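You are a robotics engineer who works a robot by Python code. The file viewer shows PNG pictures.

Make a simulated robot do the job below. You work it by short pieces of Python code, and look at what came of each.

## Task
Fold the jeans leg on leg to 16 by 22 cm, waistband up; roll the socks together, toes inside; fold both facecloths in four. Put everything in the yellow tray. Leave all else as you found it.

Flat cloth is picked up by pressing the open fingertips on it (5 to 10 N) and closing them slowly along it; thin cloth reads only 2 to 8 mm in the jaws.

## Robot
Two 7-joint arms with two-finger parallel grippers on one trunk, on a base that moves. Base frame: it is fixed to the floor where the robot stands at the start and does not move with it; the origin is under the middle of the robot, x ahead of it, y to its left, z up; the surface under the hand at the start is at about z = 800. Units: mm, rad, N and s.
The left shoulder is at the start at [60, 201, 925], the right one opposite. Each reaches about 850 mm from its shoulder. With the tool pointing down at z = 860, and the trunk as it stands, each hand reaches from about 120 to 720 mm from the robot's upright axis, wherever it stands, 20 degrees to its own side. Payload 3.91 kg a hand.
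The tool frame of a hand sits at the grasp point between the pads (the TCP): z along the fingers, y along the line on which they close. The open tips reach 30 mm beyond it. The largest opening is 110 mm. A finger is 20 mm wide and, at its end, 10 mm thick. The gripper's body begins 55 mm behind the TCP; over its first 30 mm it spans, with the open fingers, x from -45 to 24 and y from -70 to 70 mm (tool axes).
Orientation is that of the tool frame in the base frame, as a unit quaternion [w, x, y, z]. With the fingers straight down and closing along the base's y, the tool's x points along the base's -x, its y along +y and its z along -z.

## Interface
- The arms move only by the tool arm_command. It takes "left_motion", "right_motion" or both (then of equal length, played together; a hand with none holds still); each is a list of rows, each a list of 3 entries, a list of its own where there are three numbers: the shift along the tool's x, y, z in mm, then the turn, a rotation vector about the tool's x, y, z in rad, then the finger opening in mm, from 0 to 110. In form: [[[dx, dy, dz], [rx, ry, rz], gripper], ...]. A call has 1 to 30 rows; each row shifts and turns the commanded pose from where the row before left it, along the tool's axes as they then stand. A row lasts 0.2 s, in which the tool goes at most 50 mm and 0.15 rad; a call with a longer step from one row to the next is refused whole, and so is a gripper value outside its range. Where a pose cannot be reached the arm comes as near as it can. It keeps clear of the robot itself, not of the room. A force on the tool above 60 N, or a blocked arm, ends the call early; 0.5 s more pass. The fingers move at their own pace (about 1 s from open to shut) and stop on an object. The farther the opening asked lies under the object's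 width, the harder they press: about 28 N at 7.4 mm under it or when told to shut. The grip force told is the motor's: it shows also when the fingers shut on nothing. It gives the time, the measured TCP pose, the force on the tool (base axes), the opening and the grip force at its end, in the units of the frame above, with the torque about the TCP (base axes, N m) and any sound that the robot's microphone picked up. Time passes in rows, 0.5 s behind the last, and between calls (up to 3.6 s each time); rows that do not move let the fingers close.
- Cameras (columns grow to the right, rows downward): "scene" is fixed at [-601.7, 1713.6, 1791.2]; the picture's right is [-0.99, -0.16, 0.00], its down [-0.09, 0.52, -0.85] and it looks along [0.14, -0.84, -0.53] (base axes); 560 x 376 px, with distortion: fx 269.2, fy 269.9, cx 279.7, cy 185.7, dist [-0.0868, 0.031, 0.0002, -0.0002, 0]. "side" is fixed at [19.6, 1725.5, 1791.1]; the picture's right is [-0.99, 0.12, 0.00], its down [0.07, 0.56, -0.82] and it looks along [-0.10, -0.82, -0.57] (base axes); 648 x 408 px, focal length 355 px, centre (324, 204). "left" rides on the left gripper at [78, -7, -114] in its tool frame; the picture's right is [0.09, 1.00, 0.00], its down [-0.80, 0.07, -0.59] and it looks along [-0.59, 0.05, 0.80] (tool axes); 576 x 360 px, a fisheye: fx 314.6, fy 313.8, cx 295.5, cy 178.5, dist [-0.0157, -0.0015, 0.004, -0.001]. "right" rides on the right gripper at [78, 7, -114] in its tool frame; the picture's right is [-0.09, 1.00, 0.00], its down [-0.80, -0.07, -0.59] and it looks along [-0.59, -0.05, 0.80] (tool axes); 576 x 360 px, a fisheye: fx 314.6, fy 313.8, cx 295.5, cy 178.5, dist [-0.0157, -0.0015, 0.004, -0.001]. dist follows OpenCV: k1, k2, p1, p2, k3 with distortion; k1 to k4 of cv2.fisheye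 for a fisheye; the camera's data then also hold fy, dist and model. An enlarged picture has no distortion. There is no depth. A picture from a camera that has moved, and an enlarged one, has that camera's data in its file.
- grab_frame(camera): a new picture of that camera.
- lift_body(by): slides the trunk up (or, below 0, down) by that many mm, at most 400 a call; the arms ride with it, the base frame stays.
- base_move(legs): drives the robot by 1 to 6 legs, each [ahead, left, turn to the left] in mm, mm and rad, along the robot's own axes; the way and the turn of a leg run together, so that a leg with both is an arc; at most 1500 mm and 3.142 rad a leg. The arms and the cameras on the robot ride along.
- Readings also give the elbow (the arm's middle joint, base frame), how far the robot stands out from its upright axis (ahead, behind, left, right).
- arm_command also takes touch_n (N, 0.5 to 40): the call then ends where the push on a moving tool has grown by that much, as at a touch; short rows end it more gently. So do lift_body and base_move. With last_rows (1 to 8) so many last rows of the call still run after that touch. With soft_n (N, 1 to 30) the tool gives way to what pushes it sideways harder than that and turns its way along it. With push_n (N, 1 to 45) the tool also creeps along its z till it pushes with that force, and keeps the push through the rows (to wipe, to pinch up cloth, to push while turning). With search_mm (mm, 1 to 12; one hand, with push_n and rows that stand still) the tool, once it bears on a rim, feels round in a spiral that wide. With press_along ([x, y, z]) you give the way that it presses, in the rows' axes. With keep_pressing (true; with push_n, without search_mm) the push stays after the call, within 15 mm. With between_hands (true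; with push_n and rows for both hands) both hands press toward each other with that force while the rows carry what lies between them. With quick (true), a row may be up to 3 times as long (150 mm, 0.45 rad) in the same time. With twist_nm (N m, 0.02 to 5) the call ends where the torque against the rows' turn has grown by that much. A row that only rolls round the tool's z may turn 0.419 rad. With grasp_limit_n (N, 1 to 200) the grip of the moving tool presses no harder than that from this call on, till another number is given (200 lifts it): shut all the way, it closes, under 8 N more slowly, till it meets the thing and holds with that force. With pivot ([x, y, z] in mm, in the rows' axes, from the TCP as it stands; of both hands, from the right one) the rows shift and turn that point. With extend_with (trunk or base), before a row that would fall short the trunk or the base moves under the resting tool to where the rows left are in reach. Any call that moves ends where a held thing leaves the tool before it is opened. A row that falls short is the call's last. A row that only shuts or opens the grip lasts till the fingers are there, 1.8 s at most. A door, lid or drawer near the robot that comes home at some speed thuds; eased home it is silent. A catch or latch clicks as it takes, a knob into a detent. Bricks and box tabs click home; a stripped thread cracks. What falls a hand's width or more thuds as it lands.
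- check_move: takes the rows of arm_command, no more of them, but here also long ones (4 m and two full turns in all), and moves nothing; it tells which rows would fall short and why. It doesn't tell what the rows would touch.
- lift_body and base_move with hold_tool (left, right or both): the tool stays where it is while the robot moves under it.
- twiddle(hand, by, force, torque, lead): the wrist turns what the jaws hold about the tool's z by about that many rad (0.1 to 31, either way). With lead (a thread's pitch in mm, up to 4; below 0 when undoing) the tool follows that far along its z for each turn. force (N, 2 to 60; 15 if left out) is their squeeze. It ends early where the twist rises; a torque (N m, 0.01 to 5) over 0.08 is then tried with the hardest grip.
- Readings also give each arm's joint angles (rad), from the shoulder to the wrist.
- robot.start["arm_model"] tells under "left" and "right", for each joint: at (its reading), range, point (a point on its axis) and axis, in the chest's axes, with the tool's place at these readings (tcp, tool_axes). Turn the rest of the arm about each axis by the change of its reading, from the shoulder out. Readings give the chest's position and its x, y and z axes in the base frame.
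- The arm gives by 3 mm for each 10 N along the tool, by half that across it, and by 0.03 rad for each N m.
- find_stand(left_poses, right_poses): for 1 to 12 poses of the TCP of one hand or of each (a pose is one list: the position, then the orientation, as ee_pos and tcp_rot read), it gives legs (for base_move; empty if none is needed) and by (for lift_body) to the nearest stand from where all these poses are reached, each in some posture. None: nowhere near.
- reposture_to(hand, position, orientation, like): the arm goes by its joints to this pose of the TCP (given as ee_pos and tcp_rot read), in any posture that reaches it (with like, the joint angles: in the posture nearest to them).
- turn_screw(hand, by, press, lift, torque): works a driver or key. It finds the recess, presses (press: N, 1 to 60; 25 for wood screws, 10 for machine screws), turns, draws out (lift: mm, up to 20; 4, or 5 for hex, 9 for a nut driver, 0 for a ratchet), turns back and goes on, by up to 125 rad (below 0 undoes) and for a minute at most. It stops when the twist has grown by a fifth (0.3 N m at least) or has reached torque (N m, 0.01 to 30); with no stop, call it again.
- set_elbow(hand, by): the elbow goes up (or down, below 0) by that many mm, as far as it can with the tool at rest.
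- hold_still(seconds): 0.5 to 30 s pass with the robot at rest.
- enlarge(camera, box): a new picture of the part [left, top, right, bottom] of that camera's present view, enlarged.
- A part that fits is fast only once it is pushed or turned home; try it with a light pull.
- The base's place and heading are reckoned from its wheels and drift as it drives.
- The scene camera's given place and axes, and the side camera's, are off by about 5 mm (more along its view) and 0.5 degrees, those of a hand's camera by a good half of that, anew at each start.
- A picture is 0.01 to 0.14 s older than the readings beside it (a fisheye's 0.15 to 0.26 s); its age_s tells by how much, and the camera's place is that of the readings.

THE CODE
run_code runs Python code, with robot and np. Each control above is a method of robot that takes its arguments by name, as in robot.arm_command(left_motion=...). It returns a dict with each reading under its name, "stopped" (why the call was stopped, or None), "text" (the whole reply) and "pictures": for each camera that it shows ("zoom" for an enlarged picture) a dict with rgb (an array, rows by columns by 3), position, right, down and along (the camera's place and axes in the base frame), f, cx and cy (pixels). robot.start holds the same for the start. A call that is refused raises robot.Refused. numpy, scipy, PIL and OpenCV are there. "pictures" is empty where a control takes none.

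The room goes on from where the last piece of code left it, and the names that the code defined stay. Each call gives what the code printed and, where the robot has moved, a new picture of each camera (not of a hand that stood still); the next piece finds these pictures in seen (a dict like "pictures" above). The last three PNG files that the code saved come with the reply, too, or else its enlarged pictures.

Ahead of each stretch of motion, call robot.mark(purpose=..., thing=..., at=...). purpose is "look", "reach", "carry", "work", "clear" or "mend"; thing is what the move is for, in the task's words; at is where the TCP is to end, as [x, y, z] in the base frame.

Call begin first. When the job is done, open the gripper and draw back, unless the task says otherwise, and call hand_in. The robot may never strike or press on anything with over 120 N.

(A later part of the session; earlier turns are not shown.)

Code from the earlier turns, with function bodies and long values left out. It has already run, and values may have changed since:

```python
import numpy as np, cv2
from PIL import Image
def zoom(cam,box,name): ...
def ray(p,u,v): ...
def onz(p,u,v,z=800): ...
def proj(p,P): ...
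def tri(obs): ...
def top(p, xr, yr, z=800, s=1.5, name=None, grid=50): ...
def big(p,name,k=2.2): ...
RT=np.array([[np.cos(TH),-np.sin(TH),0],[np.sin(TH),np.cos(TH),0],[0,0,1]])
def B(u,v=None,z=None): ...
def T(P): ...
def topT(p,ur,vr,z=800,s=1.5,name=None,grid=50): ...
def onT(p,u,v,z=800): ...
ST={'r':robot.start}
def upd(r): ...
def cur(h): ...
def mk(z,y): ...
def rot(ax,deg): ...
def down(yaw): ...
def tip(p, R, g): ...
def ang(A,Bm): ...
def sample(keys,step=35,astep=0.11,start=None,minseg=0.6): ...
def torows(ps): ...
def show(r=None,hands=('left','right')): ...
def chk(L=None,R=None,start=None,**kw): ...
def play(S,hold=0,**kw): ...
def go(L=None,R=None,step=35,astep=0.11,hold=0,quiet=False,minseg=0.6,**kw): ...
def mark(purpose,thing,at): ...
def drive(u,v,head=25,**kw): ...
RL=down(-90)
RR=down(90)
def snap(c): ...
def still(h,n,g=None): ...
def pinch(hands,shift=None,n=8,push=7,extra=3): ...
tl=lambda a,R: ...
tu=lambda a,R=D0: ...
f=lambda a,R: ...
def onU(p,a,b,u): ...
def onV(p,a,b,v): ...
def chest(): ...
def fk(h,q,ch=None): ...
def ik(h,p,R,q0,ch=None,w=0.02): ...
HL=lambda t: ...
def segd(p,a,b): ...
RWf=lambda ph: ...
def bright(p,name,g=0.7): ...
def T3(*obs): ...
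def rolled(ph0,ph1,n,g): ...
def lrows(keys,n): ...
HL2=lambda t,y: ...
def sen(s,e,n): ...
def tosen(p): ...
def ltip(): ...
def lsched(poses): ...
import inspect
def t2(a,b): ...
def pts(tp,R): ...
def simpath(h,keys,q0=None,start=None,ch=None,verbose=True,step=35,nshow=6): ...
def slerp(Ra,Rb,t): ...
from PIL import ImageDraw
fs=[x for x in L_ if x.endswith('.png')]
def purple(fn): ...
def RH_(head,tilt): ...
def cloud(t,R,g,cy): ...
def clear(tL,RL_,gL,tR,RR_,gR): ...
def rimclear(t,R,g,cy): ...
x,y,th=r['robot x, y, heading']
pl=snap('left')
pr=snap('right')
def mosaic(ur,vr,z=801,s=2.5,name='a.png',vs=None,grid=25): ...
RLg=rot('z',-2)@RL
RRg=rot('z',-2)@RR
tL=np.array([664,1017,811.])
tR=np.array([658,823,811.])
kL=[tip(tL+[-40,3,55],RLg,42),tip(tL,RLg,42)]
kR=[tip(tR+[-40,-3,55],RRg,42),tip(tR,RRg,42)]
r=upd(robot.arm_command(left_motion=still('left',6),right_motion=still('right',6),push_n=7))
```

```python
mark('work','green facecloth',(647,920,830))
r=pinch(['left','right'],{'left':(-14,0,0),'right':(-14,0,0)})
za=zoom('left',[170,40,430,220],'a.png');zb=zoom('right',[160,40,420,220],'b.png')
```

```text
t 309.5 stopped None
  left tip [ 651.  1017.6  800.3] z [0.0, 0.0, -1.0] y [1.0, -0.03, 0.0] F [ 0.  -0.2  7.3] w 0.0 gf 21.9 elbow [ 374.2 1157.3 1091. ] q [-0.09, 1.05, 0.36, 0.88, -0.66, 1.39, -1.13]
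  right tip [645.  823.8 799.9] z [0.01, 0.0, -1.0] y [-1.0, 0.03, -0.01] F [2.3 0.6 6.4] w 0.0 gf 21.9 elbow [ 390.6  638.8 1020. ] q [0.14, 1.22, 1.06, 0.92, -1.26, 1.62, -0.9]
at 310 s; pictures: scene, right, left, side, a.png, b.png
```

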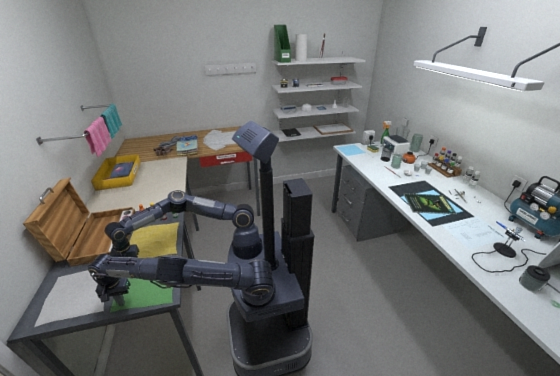

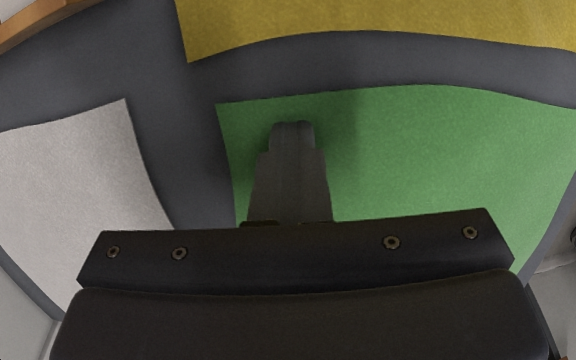

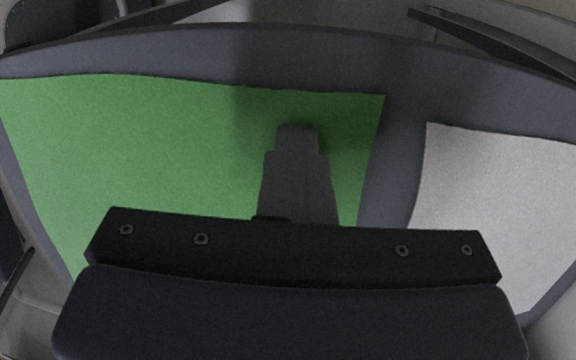

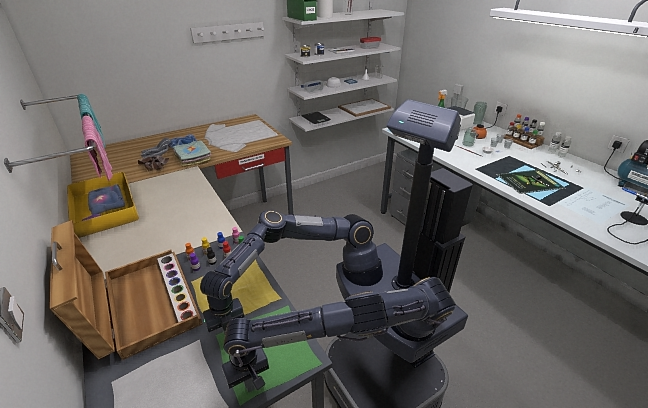

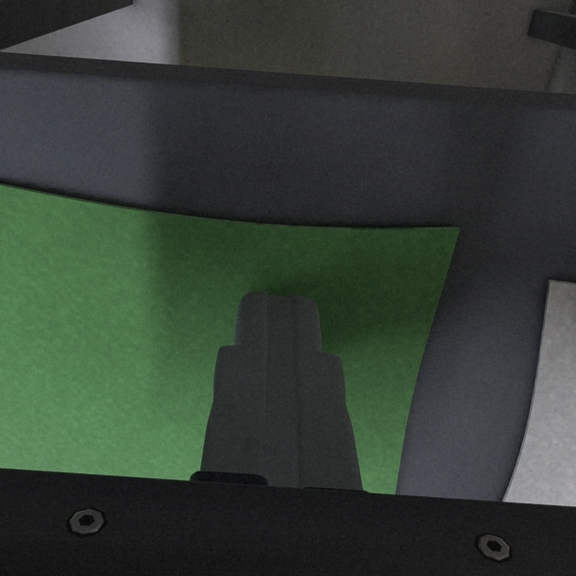

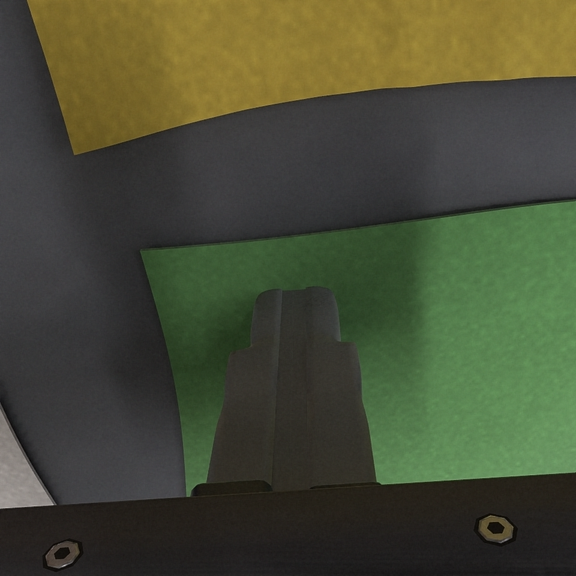

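```python
za=zoom('right',[150,0,400,130],'a.png');bright(za,'a.png',0.7)
zb=zoom('side',[60,88,130,185],'b.png')
zc=zoom('scene',[72,98,132,162],'c.png')
```

```text
at 310 s; pictures: a.png, b.png, c.png
```

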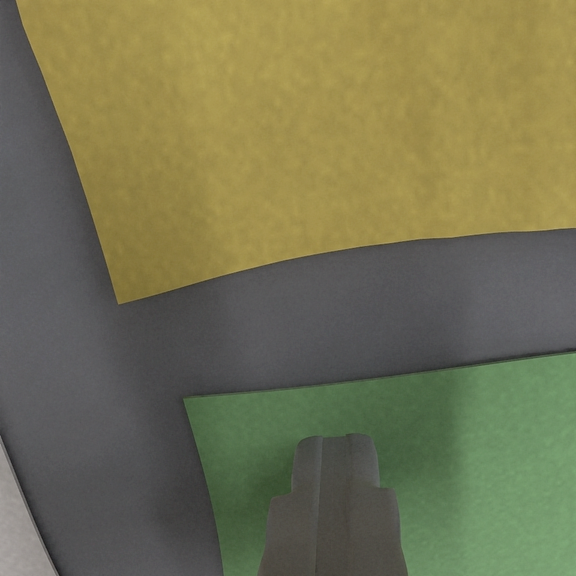

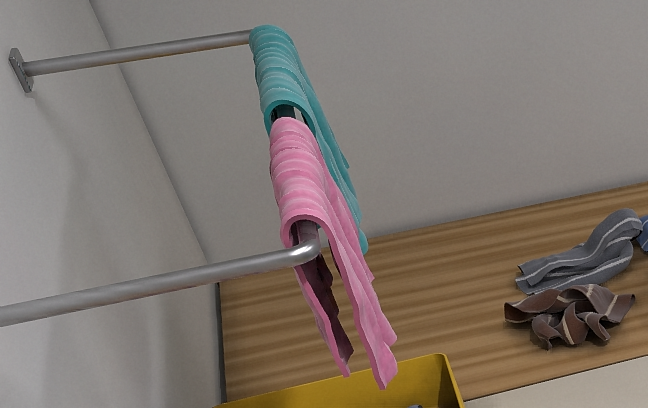

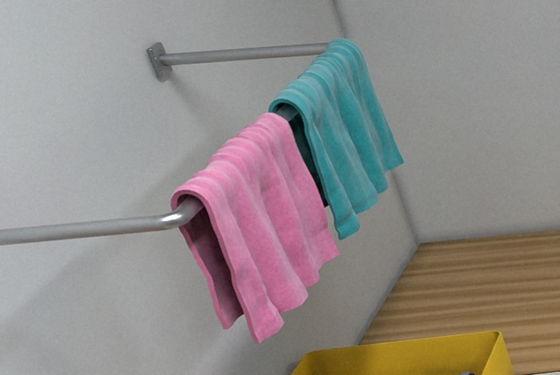

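```python
zb=zoom('side',[72,90,126,144],'a.png');zb2=zoom('side',[80,130,134,184],'b.png')
zc=zoom('scene',[80,100,126,160],'c.png')
print(zb['rgb'].shape,zb2['rgb'].shape,zc['rgb'].shape)
```

```text
(408, 648, 3) (408, 648, 3) (375, 560, 3)
at 310 s; pictures: a.png, b.png, c.png
```

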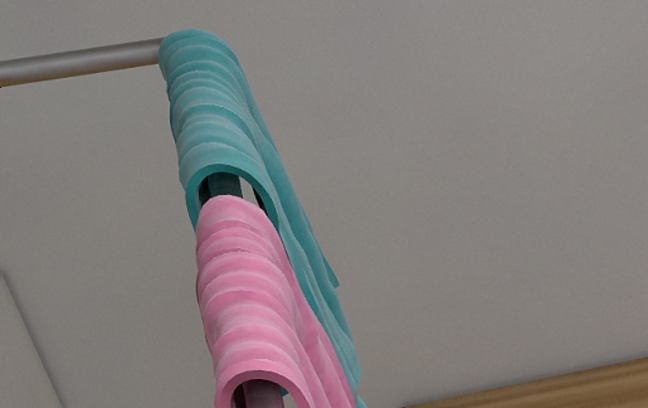

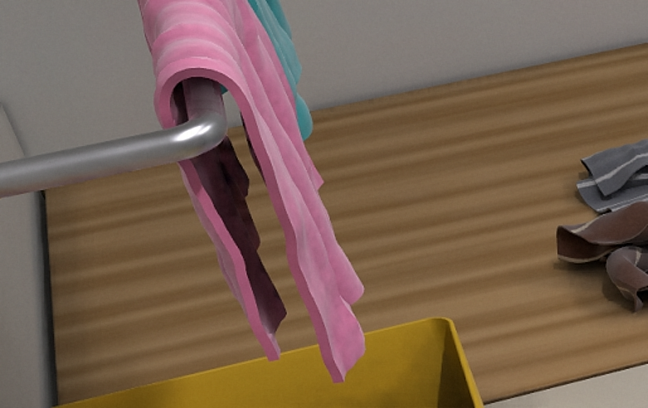

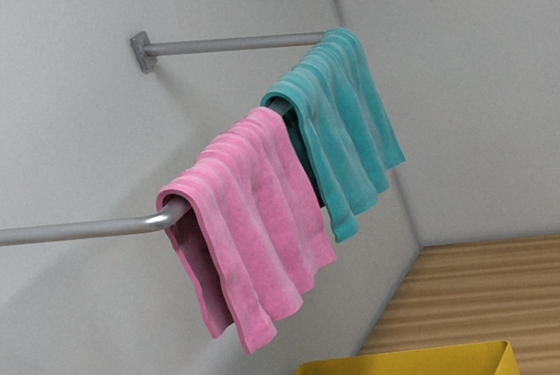

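```python
for n,p,a,b in [('pink FL',zb2,(338,382),(249,354)),('pink RL',zb2,(274,359),(216,338)),('pink FR',zb2,(322,185),(337,258)),('pink Ltop',zb2,(195,69),(170,188)),('teal FL',zb2,(305,140),(337,242)),('teal FR',zb,(338,287),(405,160)),('teal Ltop',zb,(222,164),(272,93)),('rail bend',zb2,(205,130),(165,218)),('teal Rtop',zb,(190,30),(340,28)),('pink Rtop',zb,(225,196),(262,107))]:
    print(n,T3((p,*a),(zc,*b)))
# calibration: tray's front-left rim corner known from hand cameras at (786,-13,878)
zs=zoom('side',[110,195,160,235],'a.png');zcc=zoom('scene',[110,160,150,195],'b.png')
print(proj(zs,B(787,-14,878)),proj(zcc,B(787,-14,878)))
```

```text
pink FL ([823.0, 222.0, 1144.0], [3.1, 3.1])
pink RL ([844.0, 222.0, 1163.0], [3.1, 3.1])
pink FR ([809.0, -28.0, 1138.0], [4.6, 4.6])
pink Ltop ([829.0, 227.0, 1307.0], [3.2, 3.2])
teal FL ([811.0, -52.0, 1151.0], [0.8, 0.8])
teal FR ([805.0, -337.0, 1144.0], [5.1, 5.1])
teal Ltop ([827.0, -69.0, 1307.0], [2.4, 2.4])
rail bend ([833.0, 250.0, 1288.0], [3.2, 3.2])
teal Rtop ([831.0, -350.0, 1303.0], [3.5, 3.5])
pink Rtop ([829.0, -36.0, 1301.0], [3.1, 3.1])
[297.9 109.8] [236.6 180.8]
at 310 s; pictures: a.png, b.png
```

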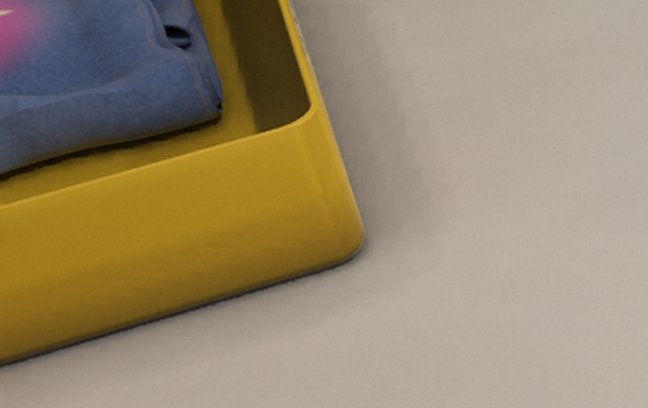

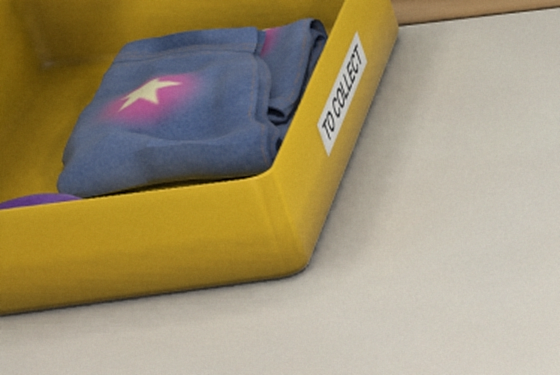

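```python
sel=[x for x in fs if 'zoom' in x and 75<int(x[:3])<226]
print(len(sel))
W=Image.new('RGB',(7*230,6*160))
for i,x in enumerate(sel[:42]):
    im=Image.open('pics/'+x).convert('RGB');im.thumbnail((230,160));ImageDraw.Draw(im).text((3,3),x,fill=(255,0,0));W.paste(im,((i%7)*230,(i//7)*160))
W.save('a.png')
```

```text
26
at 310 s; pictures: a.png
```

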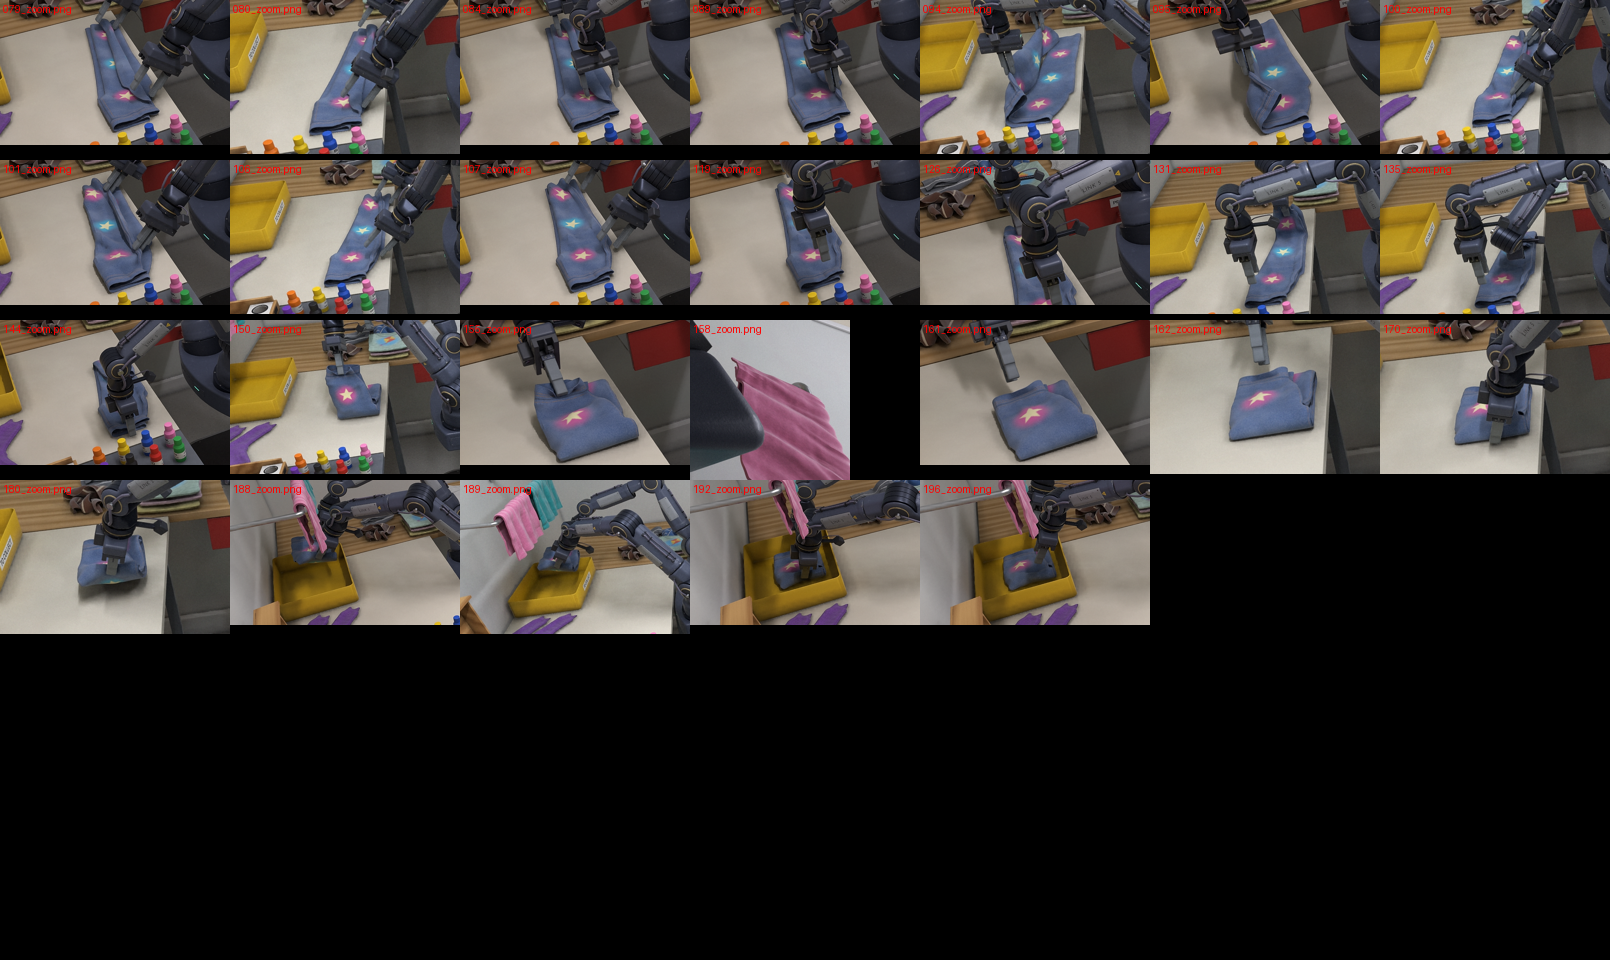

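```python
def chest_at(u,v,z=924): return (np.array([u,v,z],float),chest()[1])
qL0=ST['r']['left_joint angles'];qR0=ST['r']['right_joint angles']
def seq(vc,half,R_,sg,vlay):
    return [tip((740,vc+sg*half,1110),f(128,R_),46),tip((822,vc+sg*half,1163),f(138,R_),46),tip((740,vc+sg*half,1175),f(120,R_),0),tip((620,(vc+vlay)/2+sg*half,1190),f(90,R_),0),tip((540,vlay+sg*125,1170),f(60,R_),0),tip((520,vlay+sg*125,1110),f(45,R_),0),tip((710,vlay+sg*125,930),f(30,R_),0),tip((560,vlay+sg*125,820),f(45,R_),0),tip((515,vlay+sg*125,830),f(45,R_),0)]
for ur,zc_ in [(90,924),(110,1050)]:
  for nm,vc,vlay in [('pink',96,80),('teal',-205,-140)]:
    for h,R_,sg,q0 in [('left',RL,1,[-0.05,0.44,0.48,1.53,-0.51,1.42,-0.93]),('right',RR,-1,[0.42,0.8,1.36,1.53,-0.98,1.74,-0.6])]:
        ch=chest_at(ur,-40,zc_)
        st=tip((ur+450,-40+sg*117,930+zc_-924),R_,42)
        o=simpath(h,seq(vc,108,R_,sg,vlay),q0=q0,start=st,ch=ch,verbose=False)
        Q=np.array([x[0] for x in o]);E=np.array([x[3][3] for x in o])
        print(ur,zc_,nm,h,'err',round(max(x[1] for x in o),1),round(max(x[2] for x in o),3),'qmin',Q.min(0).round(1),'qmax',Q.max(0).round(1),'elbow zmin',E[:,2].min().round(),'maxjump',np.abs(np.diff(Q,axis=0)).max().round(2))
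```

```text
90 924 pink left err 62.7 0.548 qmin [-0.  -1.   0.3  1.3 -2.9 -1.  -3. ] qmax [2.2 2.  2.6 2.5 1.4 1.4 0.9] elbow zmin 711.0 maxjump 1.76
90 924 pink right err 0.0 0.0 qmin [-1.3  0.2 -0.5  1.1 -2.9  0.4 -0.8] qmax [ 0.4  1.1  1.4  2.2 -0.6  1.7  1.2] elbow zmin 1112.0 maxjump 0.39
90 924 teal left err 0.0 0.0 qmin [-1.1  0.1 -0.5  1.  -2.9  0.4 -0.9] qmax [-0.   1.2  0.5  2.3 -0.5  1.5  1.1] elbow zmin 1112.0 maxjump 0.42
90 924 teal right err 57.4 0.525 qmin [ 0.4 -1.5  1.2  1.3 -2.9 -1.  -3. ] qmax [ 2.2  2.   2.6  2.4  2.   1.7 -0.1] elbow zmin 709.0 maxjump 1.36
110 1050 pink left err 43.4 0.306 qmin [-0.  -1.5  0.3  1.4 -2.9 -1.1 -3. ] qmax [2.2 2.  2.6 2.5 2.1 1.4 1. ] elbow zmin 812.0 maxjump 1.36
110 1050 pink right err 0.0 0.0 qmin [-1.   0.2 -0.3  1.2 -2.9  0.5 -0.6] qmax [ 0.4  1.3  1.4  2.3 -1.   1.8  1.2] elbow zmin 1192.0 maxjump 0.46
110 1050 teal left err 0.0 0.0 qmin [-0.9  0.1 -0.3  1.1 -2.9  0.4 -0.9] qmax [-0.   1.3  0.5  2.3 -0.5  1.8  1.2] elbow zmin 1186.0 maxjump 0.48
110 1050 teal right err 38.2 0.285 qmin [ 0.4 -1.5  1.3  1.4 -2.9 -1.  -3. ] qmax [ 2.2  2.   2.6  2.4  2.1  1.7 -0.1] elbow zmin 810.0 maxjump 1.56
at 310 s; pictures: none, as the robot has not moved
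```

```python
kL=[tip((640,1020,840),RL,20),tip((520,1032,985),f(45,RL),46)]
kR=[tip((635,821,840),RR,20),tip((520,812,985),f(45,RR),46)]
mark('mend','facecloths',(500,922,1005))
r=go(L=kL,R=kR,step=[25,35])
mark('reach','pink facecloth',(570,96,1005))
r=upd(robot.base_move(legs=[[78.,-808.,0.007]]))
x,y,th=r['robot x, y, heading'];print(T([x,y,0]),np.degrees(th));show(r)
pl=snap('left');pr=snap('right')
big(pl,'l.png',2);big(pr,'r.png',2)
```

```text
t 312.0 stopped None
  left tip [ 520.3 1032.4  982.1] z [0.7, -0.01, -0.71] y [0.71, -0.0, 0.7] F [ 0.7 -0.4 -0.2] w 45.8 gf 0.0 elbow [ 129.2 1230.7 1243. ] q [-0.24, 0.14, 0.33, 1.95, -1.09, 0.76, -0.44]
  right tip [520.  811.8 983.2] z [0.7, -0.0, -0.71] y [-0.71, 0.0, -0.7] F [-0.6 -0.7 -0.3] w 46.0 gf 0.0 elbow [ 207.7  537.6 1176. ] q [0.59, 0.49, 1.44, 1.94, -1.44, 1.18, -0.3]
[109.2 131.6   0. ] 26.470650135044036
t 316.2 stopped None
  left tip [606.8 252.3 982.1] z [0.7, 0.02, -0.71] y [0.71, 0.02, 0.7] F [ 0.5 -0.5 -0.4] w 45.8 gf 0.0 elbow [ 210.8  437.9 1244. ] q [-0.24, 0.14, 0.33, 1.95, -1.09, 0.77, -0.44]
  right tip [614.1  32.3 983.4] z [0.7, 0.02, -0.71] y [-0.71, -0.02, -0.7] F [-0.2 -0.9 -0.3] w 46.0 gf 0.1 elbow [ 310.7 -251.9 1176. ] q [0.59, 0.49, 1.44, 1.94, -1.44, 1.18, -0.3]
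at 316 s; pictures: scene, right, left, side, l.png, r.png
```

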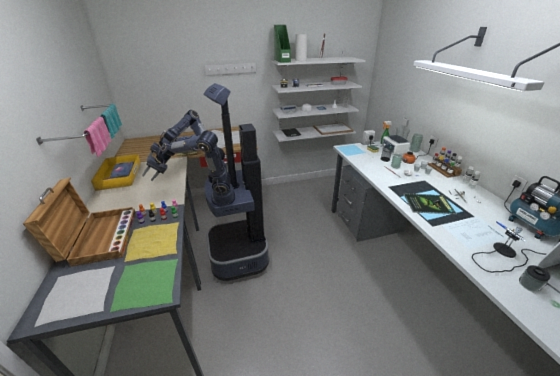

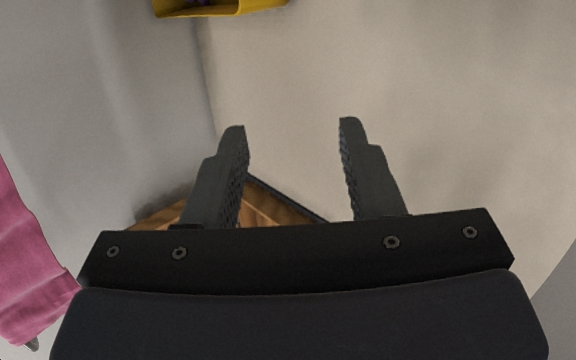

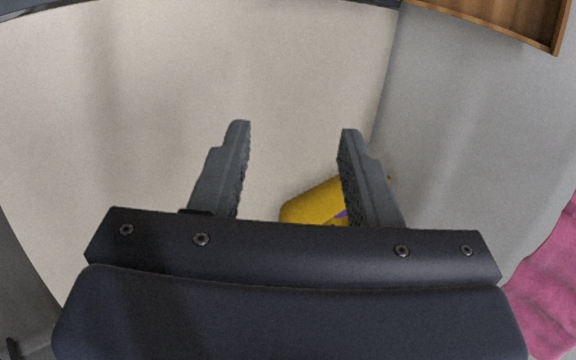

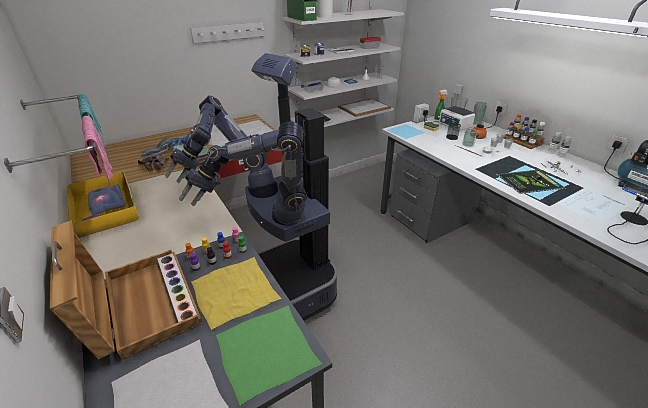

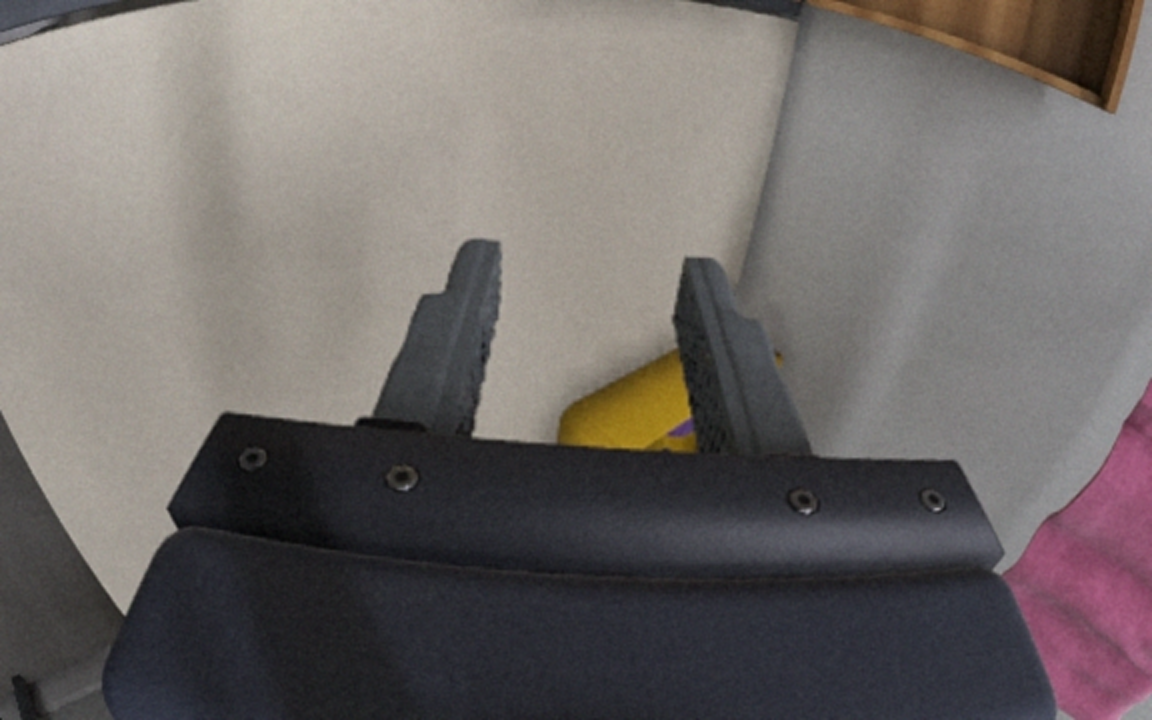

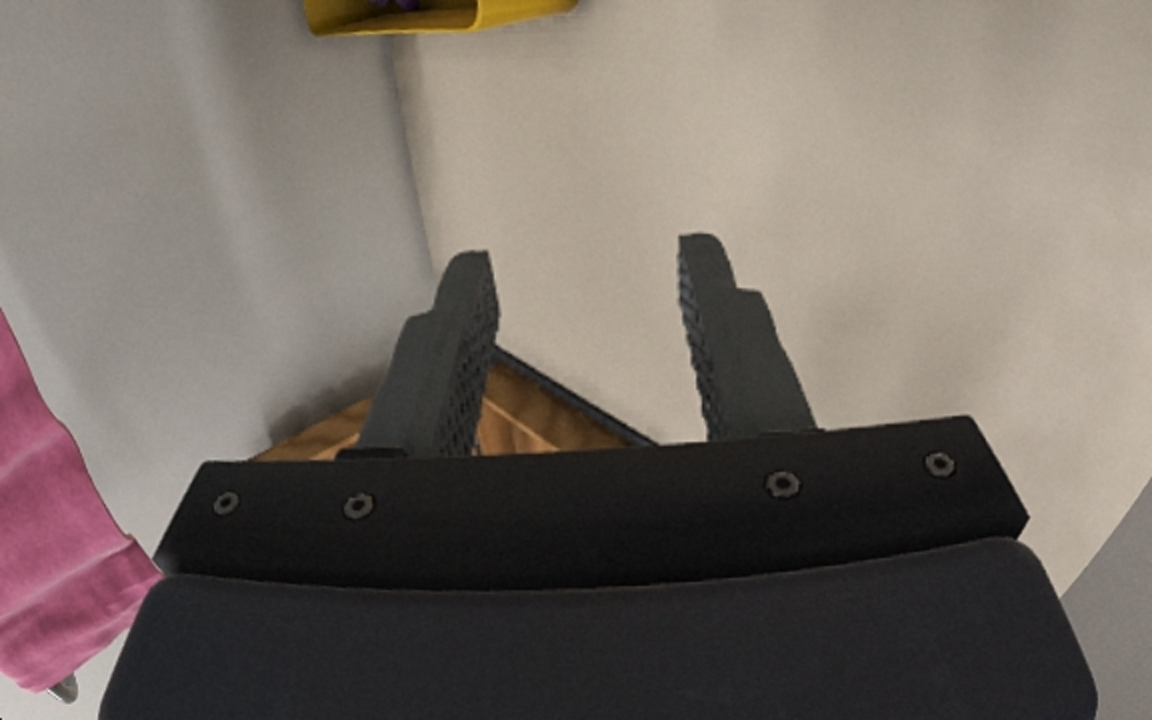

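```python
za=zoom('right',[140,0,300,60],'a.png')
for n,p,b,z in [('rim FL',pr,(477,28),878),('rim BL',pr,(318,36),878),('edge1',pr,(500,351),800),('edge2',pr,(650,443),800),('wall1',pr,(398,80),800),('wall2',pr,(432,265),800),('front1',pr,(1148,480),800),('front2',pr,(1062,592),800),('L front1',pl,(2,412),800),('L front2',pl,(122,610),800),('L edge1',pl,(20,43),800),('L edge2',pl,(790,20),800),('L wall',pl,(765,180),800)]:
    print(n,onT(p,b[0]/2-.25,b[1]/2-.25,z).round(0))
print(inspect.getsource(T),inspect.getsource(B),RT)
```

```text
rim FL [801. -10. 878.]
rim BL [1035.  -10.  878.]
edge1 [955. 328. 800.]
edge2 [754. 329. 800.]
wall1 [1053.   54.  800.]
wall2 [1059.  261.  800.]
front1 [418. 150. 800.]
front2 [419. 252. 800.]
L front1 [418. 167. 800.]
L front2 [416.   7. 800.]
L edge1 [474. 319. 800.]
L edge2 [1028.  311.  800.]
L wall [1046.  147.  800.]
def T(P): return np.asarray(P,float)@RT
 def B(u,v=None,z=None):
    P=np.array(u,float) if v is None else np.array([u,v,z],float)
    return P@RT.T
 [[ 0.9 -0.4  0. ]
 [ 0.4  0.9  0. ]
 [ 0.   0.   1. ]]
at 316 s; pictures: a.png
```

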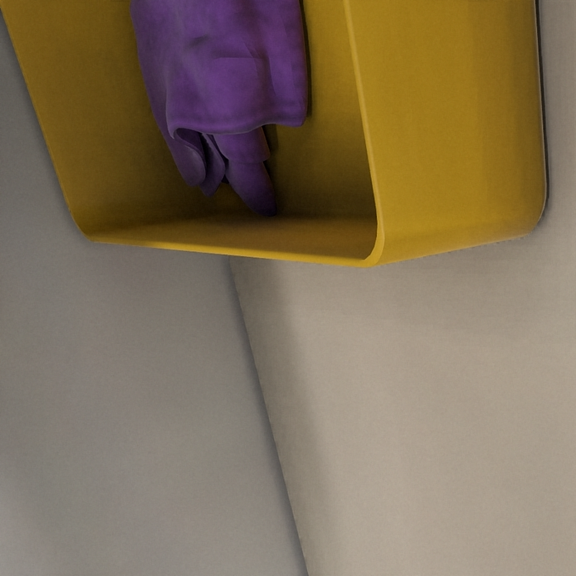

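```python
def kk(sg,R_,vc=100,half=105):
    return [tip((700,vc+sg*(half+15),1030),f(90,R_),46),tip((785,vc+sg*half,1100),f(140,R_),46)]
kL=kk(1,RL);kR=kk(-1,RR)
ex=lambda sg,R_:[tip((826,100+sg*105,1166),f(145,R_),46),tip((740,100+sg*110,1175),f(120,R_),0),tip((620,100+sg*115,1190),f(90,R_),0),tip((560,100+sg*120,1170),f(60,R_),0)]
chk(L=kL,R=kR);chk(L=kL+ex(1,RL)[:1],R=kR+ex(-1,RR)[:1]);
oL=simpath('left',kL+ex(1,RL),nshow=10);oR=simpath('right',kR+ex(-1,RR),nshow=10)
```

```text
16 rows: right hand would fall short: row 9, 10, 11, 12, 13, 14, 15 (row 9: joint 5 at its end (1 is at the shoulder); short by 5.0 mm and 0.052 rad; another posture of the arm reaches the last pose; with extend_with the robot looks for a place from which the rows are in reach)
18 rows: right hand would fall short: row 9, 10, 11, 12, 13, 14, 15 (row 9: joint 5 at its end (1 is at the shoulder); short by 6.0 mm and 0.052 rad; another posture of the arm reaches the last pose; with extend_with the robot looks for a place from which the rows are in reach)
0 [-0.23, 0.15, 0.33, 1.95, -1.09, 0.76, -0.44] 0.0 0.0 elbow [ 212.  437. 1244.] wrist [ 442.  248. 1149.]
3 [-0.27, 0.22, 0.3, 2.04, -1.78, 0.7, 0.18] 0.0 0.0 elbow [ 235.  428. 1242.] wrist [ 437.  234. 1104.]
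6 [-0.23, 0.38, 0.31, 2.07, -2.41, 0.92, 0.67] 0.0 0.0 elbow [ 285.  416. 1230.] wrist [ 452.  223. 1052.]
9 [-0.19, 0.58, 0.28, 2.0, -2.82, 1.24, 0.89] 0.0 0.0 elbow [ 345.  400. 1204.] wrist [489. 215. 998.]
12 [-0.7, 0.84, -0.49, 1.82, -2.85, 1.44, 1.4] 0.0 0.0 elbow [ 359.  261. 1193.] wrist [545. 208. 949.]
15 [-0.62, 1.06, -0.56, 1.49, -2.85, 1.63, 1.48] 0.0 0.0 elbow [ 407.  232. 1140.] wrist [627. 205. 921.]
18 [-0.61, 1.06, -0.62, 1.23, -2.85, 1.42, 1.47] 0.0 0.0 elbow [ 408.  235. 1140.] wrist [678. 205. 985.]
21 [-0.88, 0.69, -0.66, 1.72, -2.84, 1.2, 1.37] 0.0 0.0 elbow [ 305.  269. 1227.] wrist [ 553.  209. 1047.]
24 [-1.18, 0.29, -0.68, 1.95, -2.54, 0.86, 0.89] 0.0 0.0 elbow [ 201.  361. 1260.] wrist [ 443.  213. 1130.]
27 [-1.37, 0.01, -0.58, 1.94, -1.8, 0.82, 0.08] 0.0 0.0 elbow [ 164.  444. 1245.] wrist [ 373.  216. 1208.]
30 [-1.44, -0.05, -0.53, 1.79, -1.24, 1.02, -0.41] 0.0 0.0 elbow [ 160.  462. 1238.] wrist [ 353.  219. 1270.]
31 [-1.44, -0.03, -0.53, 1.72, -1.09, 1.09, -0.53] 0.0 0.0 elbow [ 161.  458. 1239.] wrist [ 357.  220. 1288.]
0 [0.58, 0.49, 1.43, 1.94, -1.44, 1.18, -0.3] 0.0 0.0 elbow [ 313. -251. 1175.] wrist [ 449.   28. 1150.]
3 [0.74, 0.48, 1.44, 2.09, -1.91, 1.02, -0.03] 0.0 0.0 elbow [ 293. -269. 1172.] wrist [ 440.   -2. 1105.]
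6 [0.76, 0.63, 1.36, 2.15, -2.5, 1.1, 0.23] 0.0 0.0 elbow [ 323. -290. 1135.] wrist [ 453.  -19. 1052.]
9 [-0.76, 0.52, -0.62, 2.08, -2.85, 1.1, 1.34] 3.9 0.051 elbow [ 296.  -59. 1241.] wrist [ 487.   -4. 1001.]
12 [-1.03, 1.33, -1.39, 1.91, -2.66, 1.23, 2.23] 0.0 0.0 elbow [ 338.  170. 1098.] wrist [545. -10. 949.]
15 [-0.84, 1.44, -1.35, 1.58, -2.38, 1.39, 2.11] 0.0 0.0 elbow [ 393.  153. 1053.] wrist [627.  -5. 921.]
18 [-0.77, 1.36, -1.41, 1.33, -2.42, 1.24, 2.03] 0.0 0.0 elbow [ 408.  126. 1070.] wrist [678.  -5. 985.]
21 [-1.12, 1.14, -1.52, 1.81, -2.81, 1.06, 2.17] 0.0 0.0 elbow [ 303.  144. 1152.] wrist [ 553.   -9. 1047.]
24 [-0.42, 0.08, -0.0, 2.03, -2.68, 0.85, 0.81] 0.0 0.0 elbow [ 202. -175. 1246.] wrist [ 443.  -13. 1130.]
27 [-0.49, -0.16, 0.11, 2.01, -1.79, 0.67, 0.01] 0.0 0.0 elbow [ 130. -210. 1230.] wrist [ 373.  -16. 1208.]
30 [-0.6, -0.21, 0.11, 1.85, -1.12, 0.9, -0.59] 0.0 0.0 elbow [ 121. -222. 1223.] wrist [ 353.  -19. 1270.]
31 [-0.62, -0.19, 0.1, 1.78, -0.99, 1.0, -0.7] 0.0 0.0 elbow [ 126. -220. 1224.] wrist [ 356.  -20. 1287.]
at 316 s; pictures: scene, side
```

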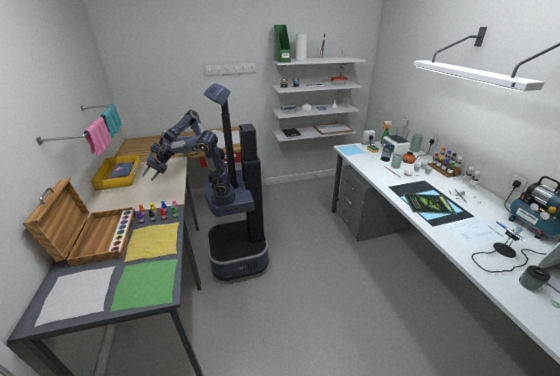

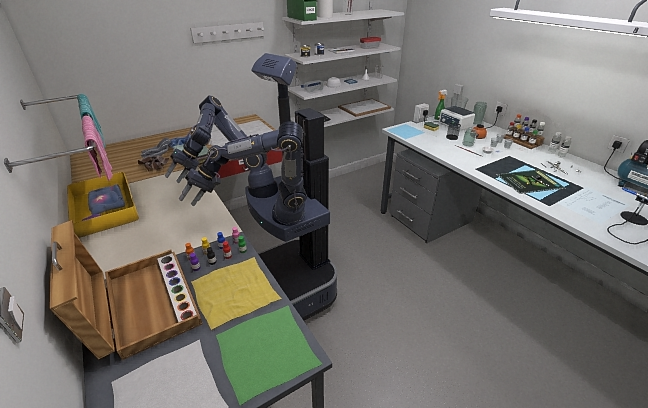

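```python
print(ST['r']['trunk travel left (down, up)'])
Ch=rot('z',-1.47)@chest()[1]
for ur,vr in [(160,70),(160,30)]:
  ch=(np.array([ur,vr,1140.]),Ch)
  for nm,vc,half,vlay in [('pink',100,104,100),('teal',-200,115,-130)]:
    for h,R_,sg in [('left',RL,1),('right',RR,-1)]:
        st=tip((ur+500,vr+sg*110,1198),f(45,R_),46);v=vc+sg*half
        keys=[tip((740,v,1340),f(40,R_),60),tip((812,v,1335),f(30,R_),60),tip((842,v,1283),f(30,R_),60),tip((825,v,1315),f(30,R_),0),tip((700,v,1330),f(40,R_),0),tip((690,vlay+sg*125,1000),f(35,R_),0),tip((720,vlay+sg*125,930),f(35,R_),0),tip((610,vlay+sg*125,820),f(45,R_),0),tip((570,vlay+sg*125,850),f(45,R_),0)]
        o=simpath(h,keys,start=st,ch=ch,verbose=False)
        Q=np.array([x[0] for x in o]);E=np.array([x[3][3] for x in o])
        print(ur,vr,nm,h,'err',round(max(x[1] for x in o),1),round(max(x[2] for x in o),3),'qmin',np.round(Q.min(0),2).tolist(),'qmax',np.round(Q.max(0),2).tolist())
```

```text
[-369.0, 221.0]
160 70 pink left err 1.3 0.016 qmin [-0.27, 0.12, 0.06, 0.58, -2.85, 0.41, -1.26] qmax [0.4, 1.19, 0.38, 2.43, -0.75, 1.5, 0.87]
160 70 pink right err 0.0 0.0 qmin [-0.26, 0.49, 0.65, 0.44, -2.79, 1.08, -1.14] qmax [0.57, 1.47, 1.44, 2.36, -1.34, 1.71, 0.52]
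160 70 teal left err 32.6 0.167 qmin [-0.84, 0.15, 0.15, 0.04, -2.17, 0.73, -1.03] qmax [-0.23, 1.36, 0.48, 1.99, -1.06, 1.67, 1.11]
160 70 teal right err 0.0 0.0 qmin [0.19, 0.48, 1.14, 0.17, -2.73, 0.88, -1.77] qmax [1.72, 1.55, 1.96, 2.34, -1.26, 1.73, -0.29]
160 30 pink left err 4.3 0.049 qmin [-0.23, 0.09, -0.02, 0.58, -2.85, 0.32, -1.33] qmax [1.05, 1.4, 0.84, 2.44, -0.67, 1.5, 0.72]
160 30 pink right err 0.0 0.0 qmin [-0.44, 0.49, 0.64, 0.22, -2.69, 1.12, -1.19] qmax [0.57, 1.49, 1.43, 2.3, -1.36, 1.73, 0.62]
160 30 teal left err 22.3 0.114 qmin [-0.77, 0.15, 0.15, 0.04, -2.29, 0.68, -1.08] qmax [-0.23, 1.33, 0.46, 2.1, -1.04, 1.68, 1.14]
160 30 teal right err 0.0 0.0 qmin [0.22, 0.47, 1.04, 0.36, -2.85, 0.98, -1.61] qmax [1.57, 1.52, 1.91, 2.4, -1.25, 1.72, -0.29]
at 316 s; pictures: none, as the robot has not moved
```

```python
mark('reach','pink facecloth',(785,100,1365))
drive(160,62)
r=upd(robot.lift_body(by=215));show(r)
kL=[tip((715,196,1310),f(42,RL),56),tip((795,203,1345),f(32,RL),62)]
kR=[tip((715,-20,1310),f(42,RR),56),tip((795,-3,1345),f(32,RR),62)]
chk(L=kL,R=kR)
r=go(L=kL,R=kR)
pl=snap('left');pr=snap('right')
big(pl,'l.png',2);big(pr,'r.png',2)
```

```text
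base [161.1  54.9   0. ] 25.21014298575622
t 317.7 stopped None
  left tip [660.9 167.5 981.9] z [0.7, -0.0, -0.71] y [0.71, 0.0, 0.7] F [ 0.6 -0.6 -0.1] w 45.8 gf 0.0 elbow [ 268.8  363.5 1243. ] q [-0.24, 0.15, 0.33, 1.95, -1.09, 0.77, -0.44]
  right tip [663.3 -52.6 983. ] z [0.7, 0.0, -0.71] y [-0.71, -0.0, -0.7] F [-0.1 -1.3 -0.2] w 46.0 gf 0.2 elbow [ 353. -329. 1176.] q [0.59, 0.49, 1.44, 1.94, -1.44, 1.18, -0.3]
t 320.9 stopped None
  left tip [ 661.3  167.4 1196.2] z [0.7, -0.0, -0.71] y [0.71, 0.0, 0.7] F [ 0.8 -0.5 -0.2] w 45.8 gf 0.0 elbow [ 269.3  362.1 1458. ] q [-0.24, 0.15, 0.32, 1.95, -1.09, 0.76, -0.44]
  right tip [ 663.6  -52.2 1197.1] z [0.7, 0.0, -0.71] y [-0.71, -0.0, -0.7] F [ 0.  -1.3  0. ] w 46.0 gf 0.1 elbow [ 353.4 -328.1 1390. ] q [0.58, 0.49, 1.44, 1.94, -1.44, 1.18, -0.3]
7 rows: every row is in reach
t 323.4 stopped None
  left tip [ 796.3  204.1 1345.5] z [0.53, 0.0, -0.85] y [0.85, 0.0, 0.53] F [ 0.6 -0.9 -0.1] w 61.8 gf 0.1 elbow [ 402.7  309.9 1421. ] q [-0.26, 0.59, 0.34, 0.74, -0.74, 1.46, -1.22]
  right tip [ 796.4   -3.1 1345. ] z [0.53, -0.0, -0.85] y [-0.85, -0.0, -0.53] F [ 0.1 -0.9 -0.1] w 60.4 gf 0.0 elbow [ 467.6 -166.2 1371. ] q [-0.23, 0.85, 1.11, 0.62, -1.43, 1.7, -1.02]
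at 323 s; pictures: scene, right, left, side, l.png, r.png
```

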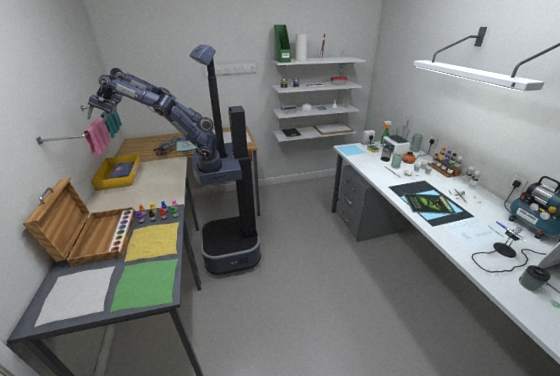

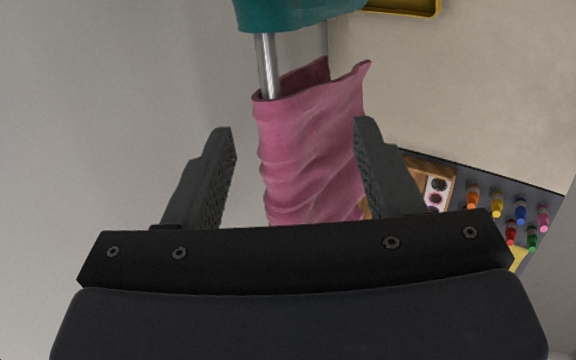

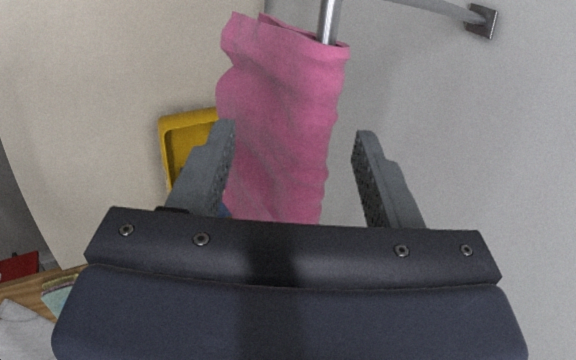

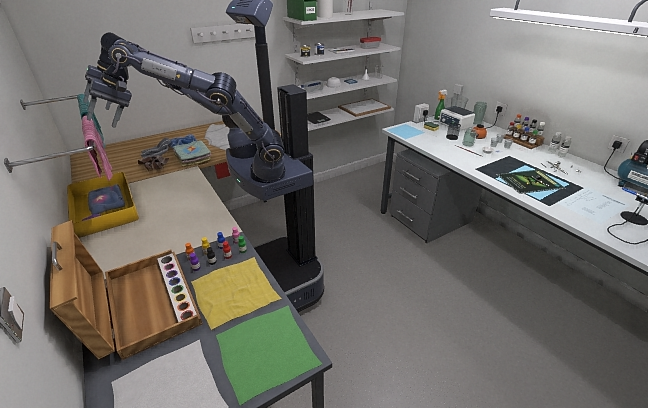

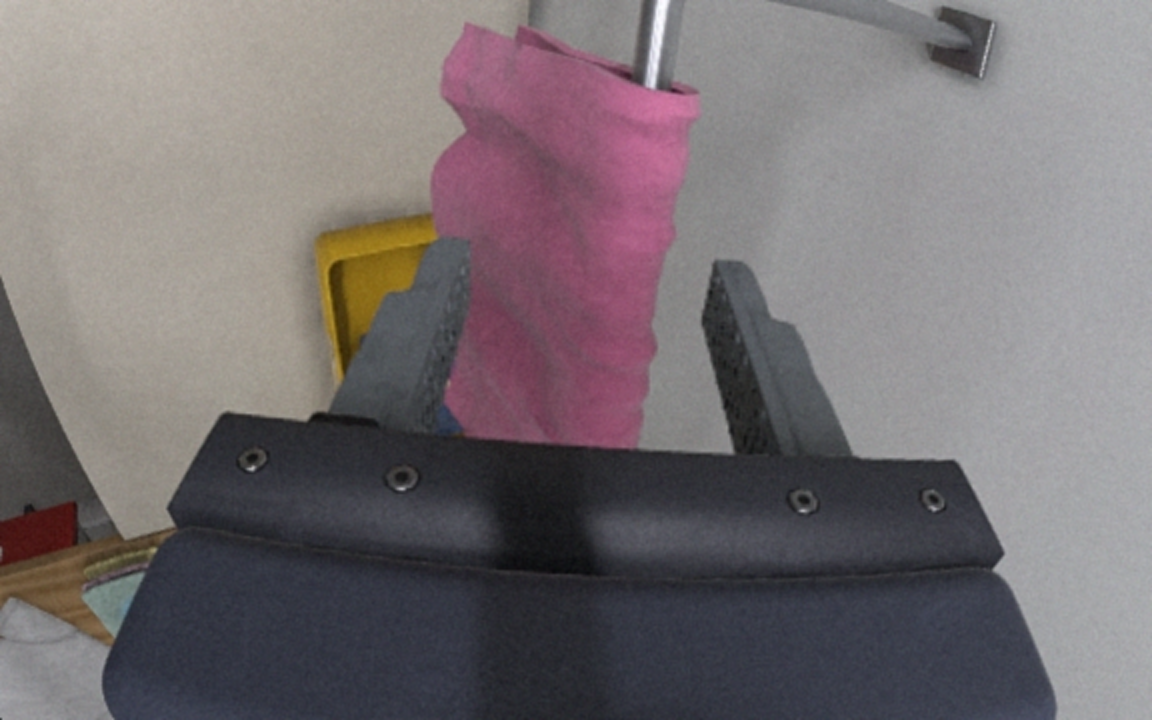

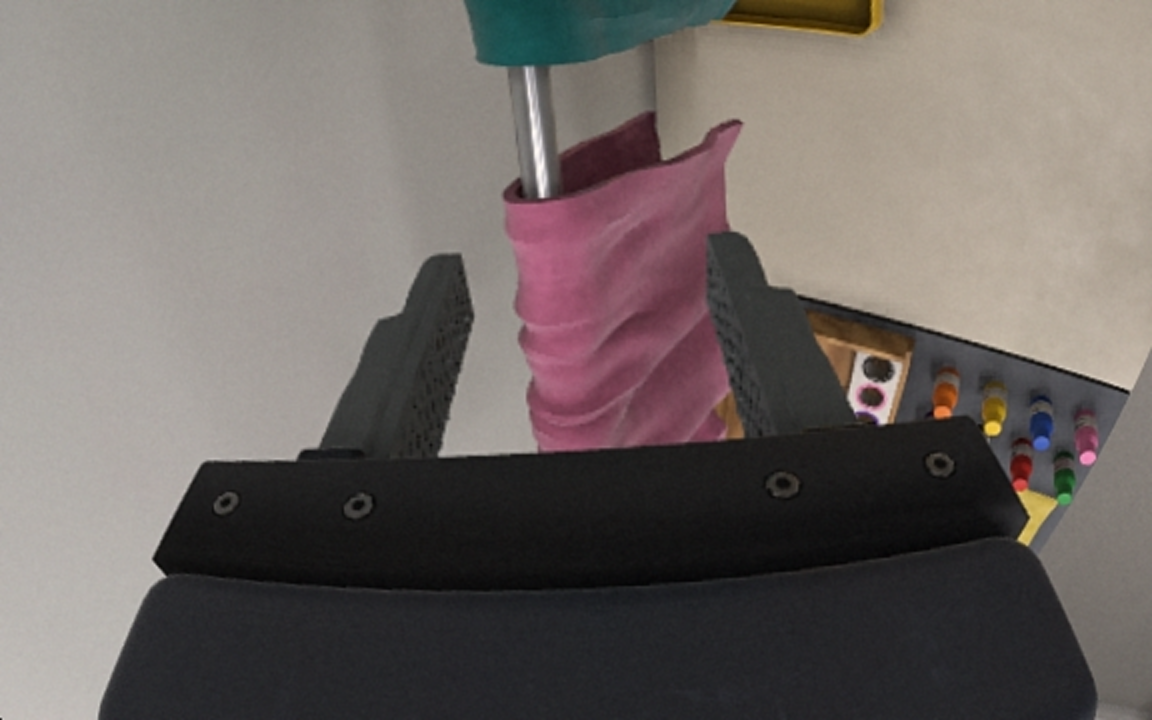

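```python
print(T(pl['position']),T(pr['position']))
for u in (1045,1053): print('plate',onU(pl,962/2,42/2,u))
for z in (1280,1290,1300):
    print(z,'railL',onT(pl,654/2,70/2,z).round(0),onT(pl,661/2,4/2,z).round(0),'w',(onT(pl,672/2,70/2,z)-onT(pl,635/2,70/2,z)).round(1),'railR',onT(pr,541/2,180/2,z).round(0),onT(pr,530/2,72/2,z).round(0),'w',(onT(pr,521/2,180/2,z)-onT(pr,560/2,180/2,z)).round(1))
for z in (1302,1308): print('cloth top ends',onT(pl,680/2,92/2,z).round(0),onT(pr,520/2,200/2,z).round(0),'teal',onT(pr,500/2,63/2,z).round(0))
for z in (1140,1150,1160,1170): print(z,'FL',onT(pl,466/2,24/2,z).round(0),'RL',onT(pl,520/2,27/2,z).round(0),'FR',onT(pr,741/2,121/2,z).round(0),'RR',onT(pr,653/2,113/2,z).round(0))
zs=zoom('side',[70,60,170,190],'a.png')
for h in ('left','right'):
    p,R,g=cur(h)
    for sgn in (1,-1):
        P=p+30*R[:,2]+sgn*R[:,1]*(g/2+5);print(h,P.round(0),proj(zs,B(P)).round(0))
```

```text
[ 713.4  281.  1462.4] [ 714.9  -80.6 1463.6]
plate [1045.   279.6 1304.8]
plate [1053.   279.6 1301. ]
1280 railL [ 858.  243. 1280.] [ 858.  268. 1280.] w [17.   0.2  0. ] railR [ 861.    3. 1280.] [ 860.  -41. 1280.] w [19.4  2.1  0. ]
1290 railL [ 851.  245. 1290.] [ 850.  269. 1290.] w [16.1  0.2  0. ] railR [ 853.   -1. 1290.] [ 852.  -43. 1290.] w [18.3  2.   0. ]
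1300 railL [ 843.  247. 1300.] [ 842.  269. 1300.] w [15.2  0.2  0. ] railR [ 845.   -6. 1300.] [ 844.  -45. 1300.] w [17.2  1.9  0. ]
cloth top ends [ 853.  240. 1302.] [ 854.    2. 1302.] teal [ 854.  -49. 1302.]
cloth top ends [ 848.  241. 1308.] [ 849.   -1. 1308.] teal [ 849.  -50. 1308.]
1140 FL [ 841.  243. 1140.] RL [ 873.  240. 1140.] FR [ 829.   12. 1140.] RR [ 883.   13. 1140.]
1150 FL [ 837.  244. 1150.] RL [ 868.  241. 1150.] FR [ 825.    9. 1150.] RR [ 878.   10. 1150.]
1160 FL [ 833.  245. 1160.] RL [ 863.  243. 1160.] FR [ 822.    6. 1160.] RR [ 873.    7. 1160.]
1170 FL [ 829.  246. 1170.] RL [ 858.  244. 1170.] FR [ 818.    3. 1170.] RR [ 868.    4. 1170.]
left [ 827.  204. 1365.] [209. 185.]
left [ 766.  204. 1326.] [287. 208.]
right [ 766.   -3. 1326.] [270. 152.]
right [ 827.   -3. 1364.] [200. 129.]
at 323 s; pictures: a.png
```

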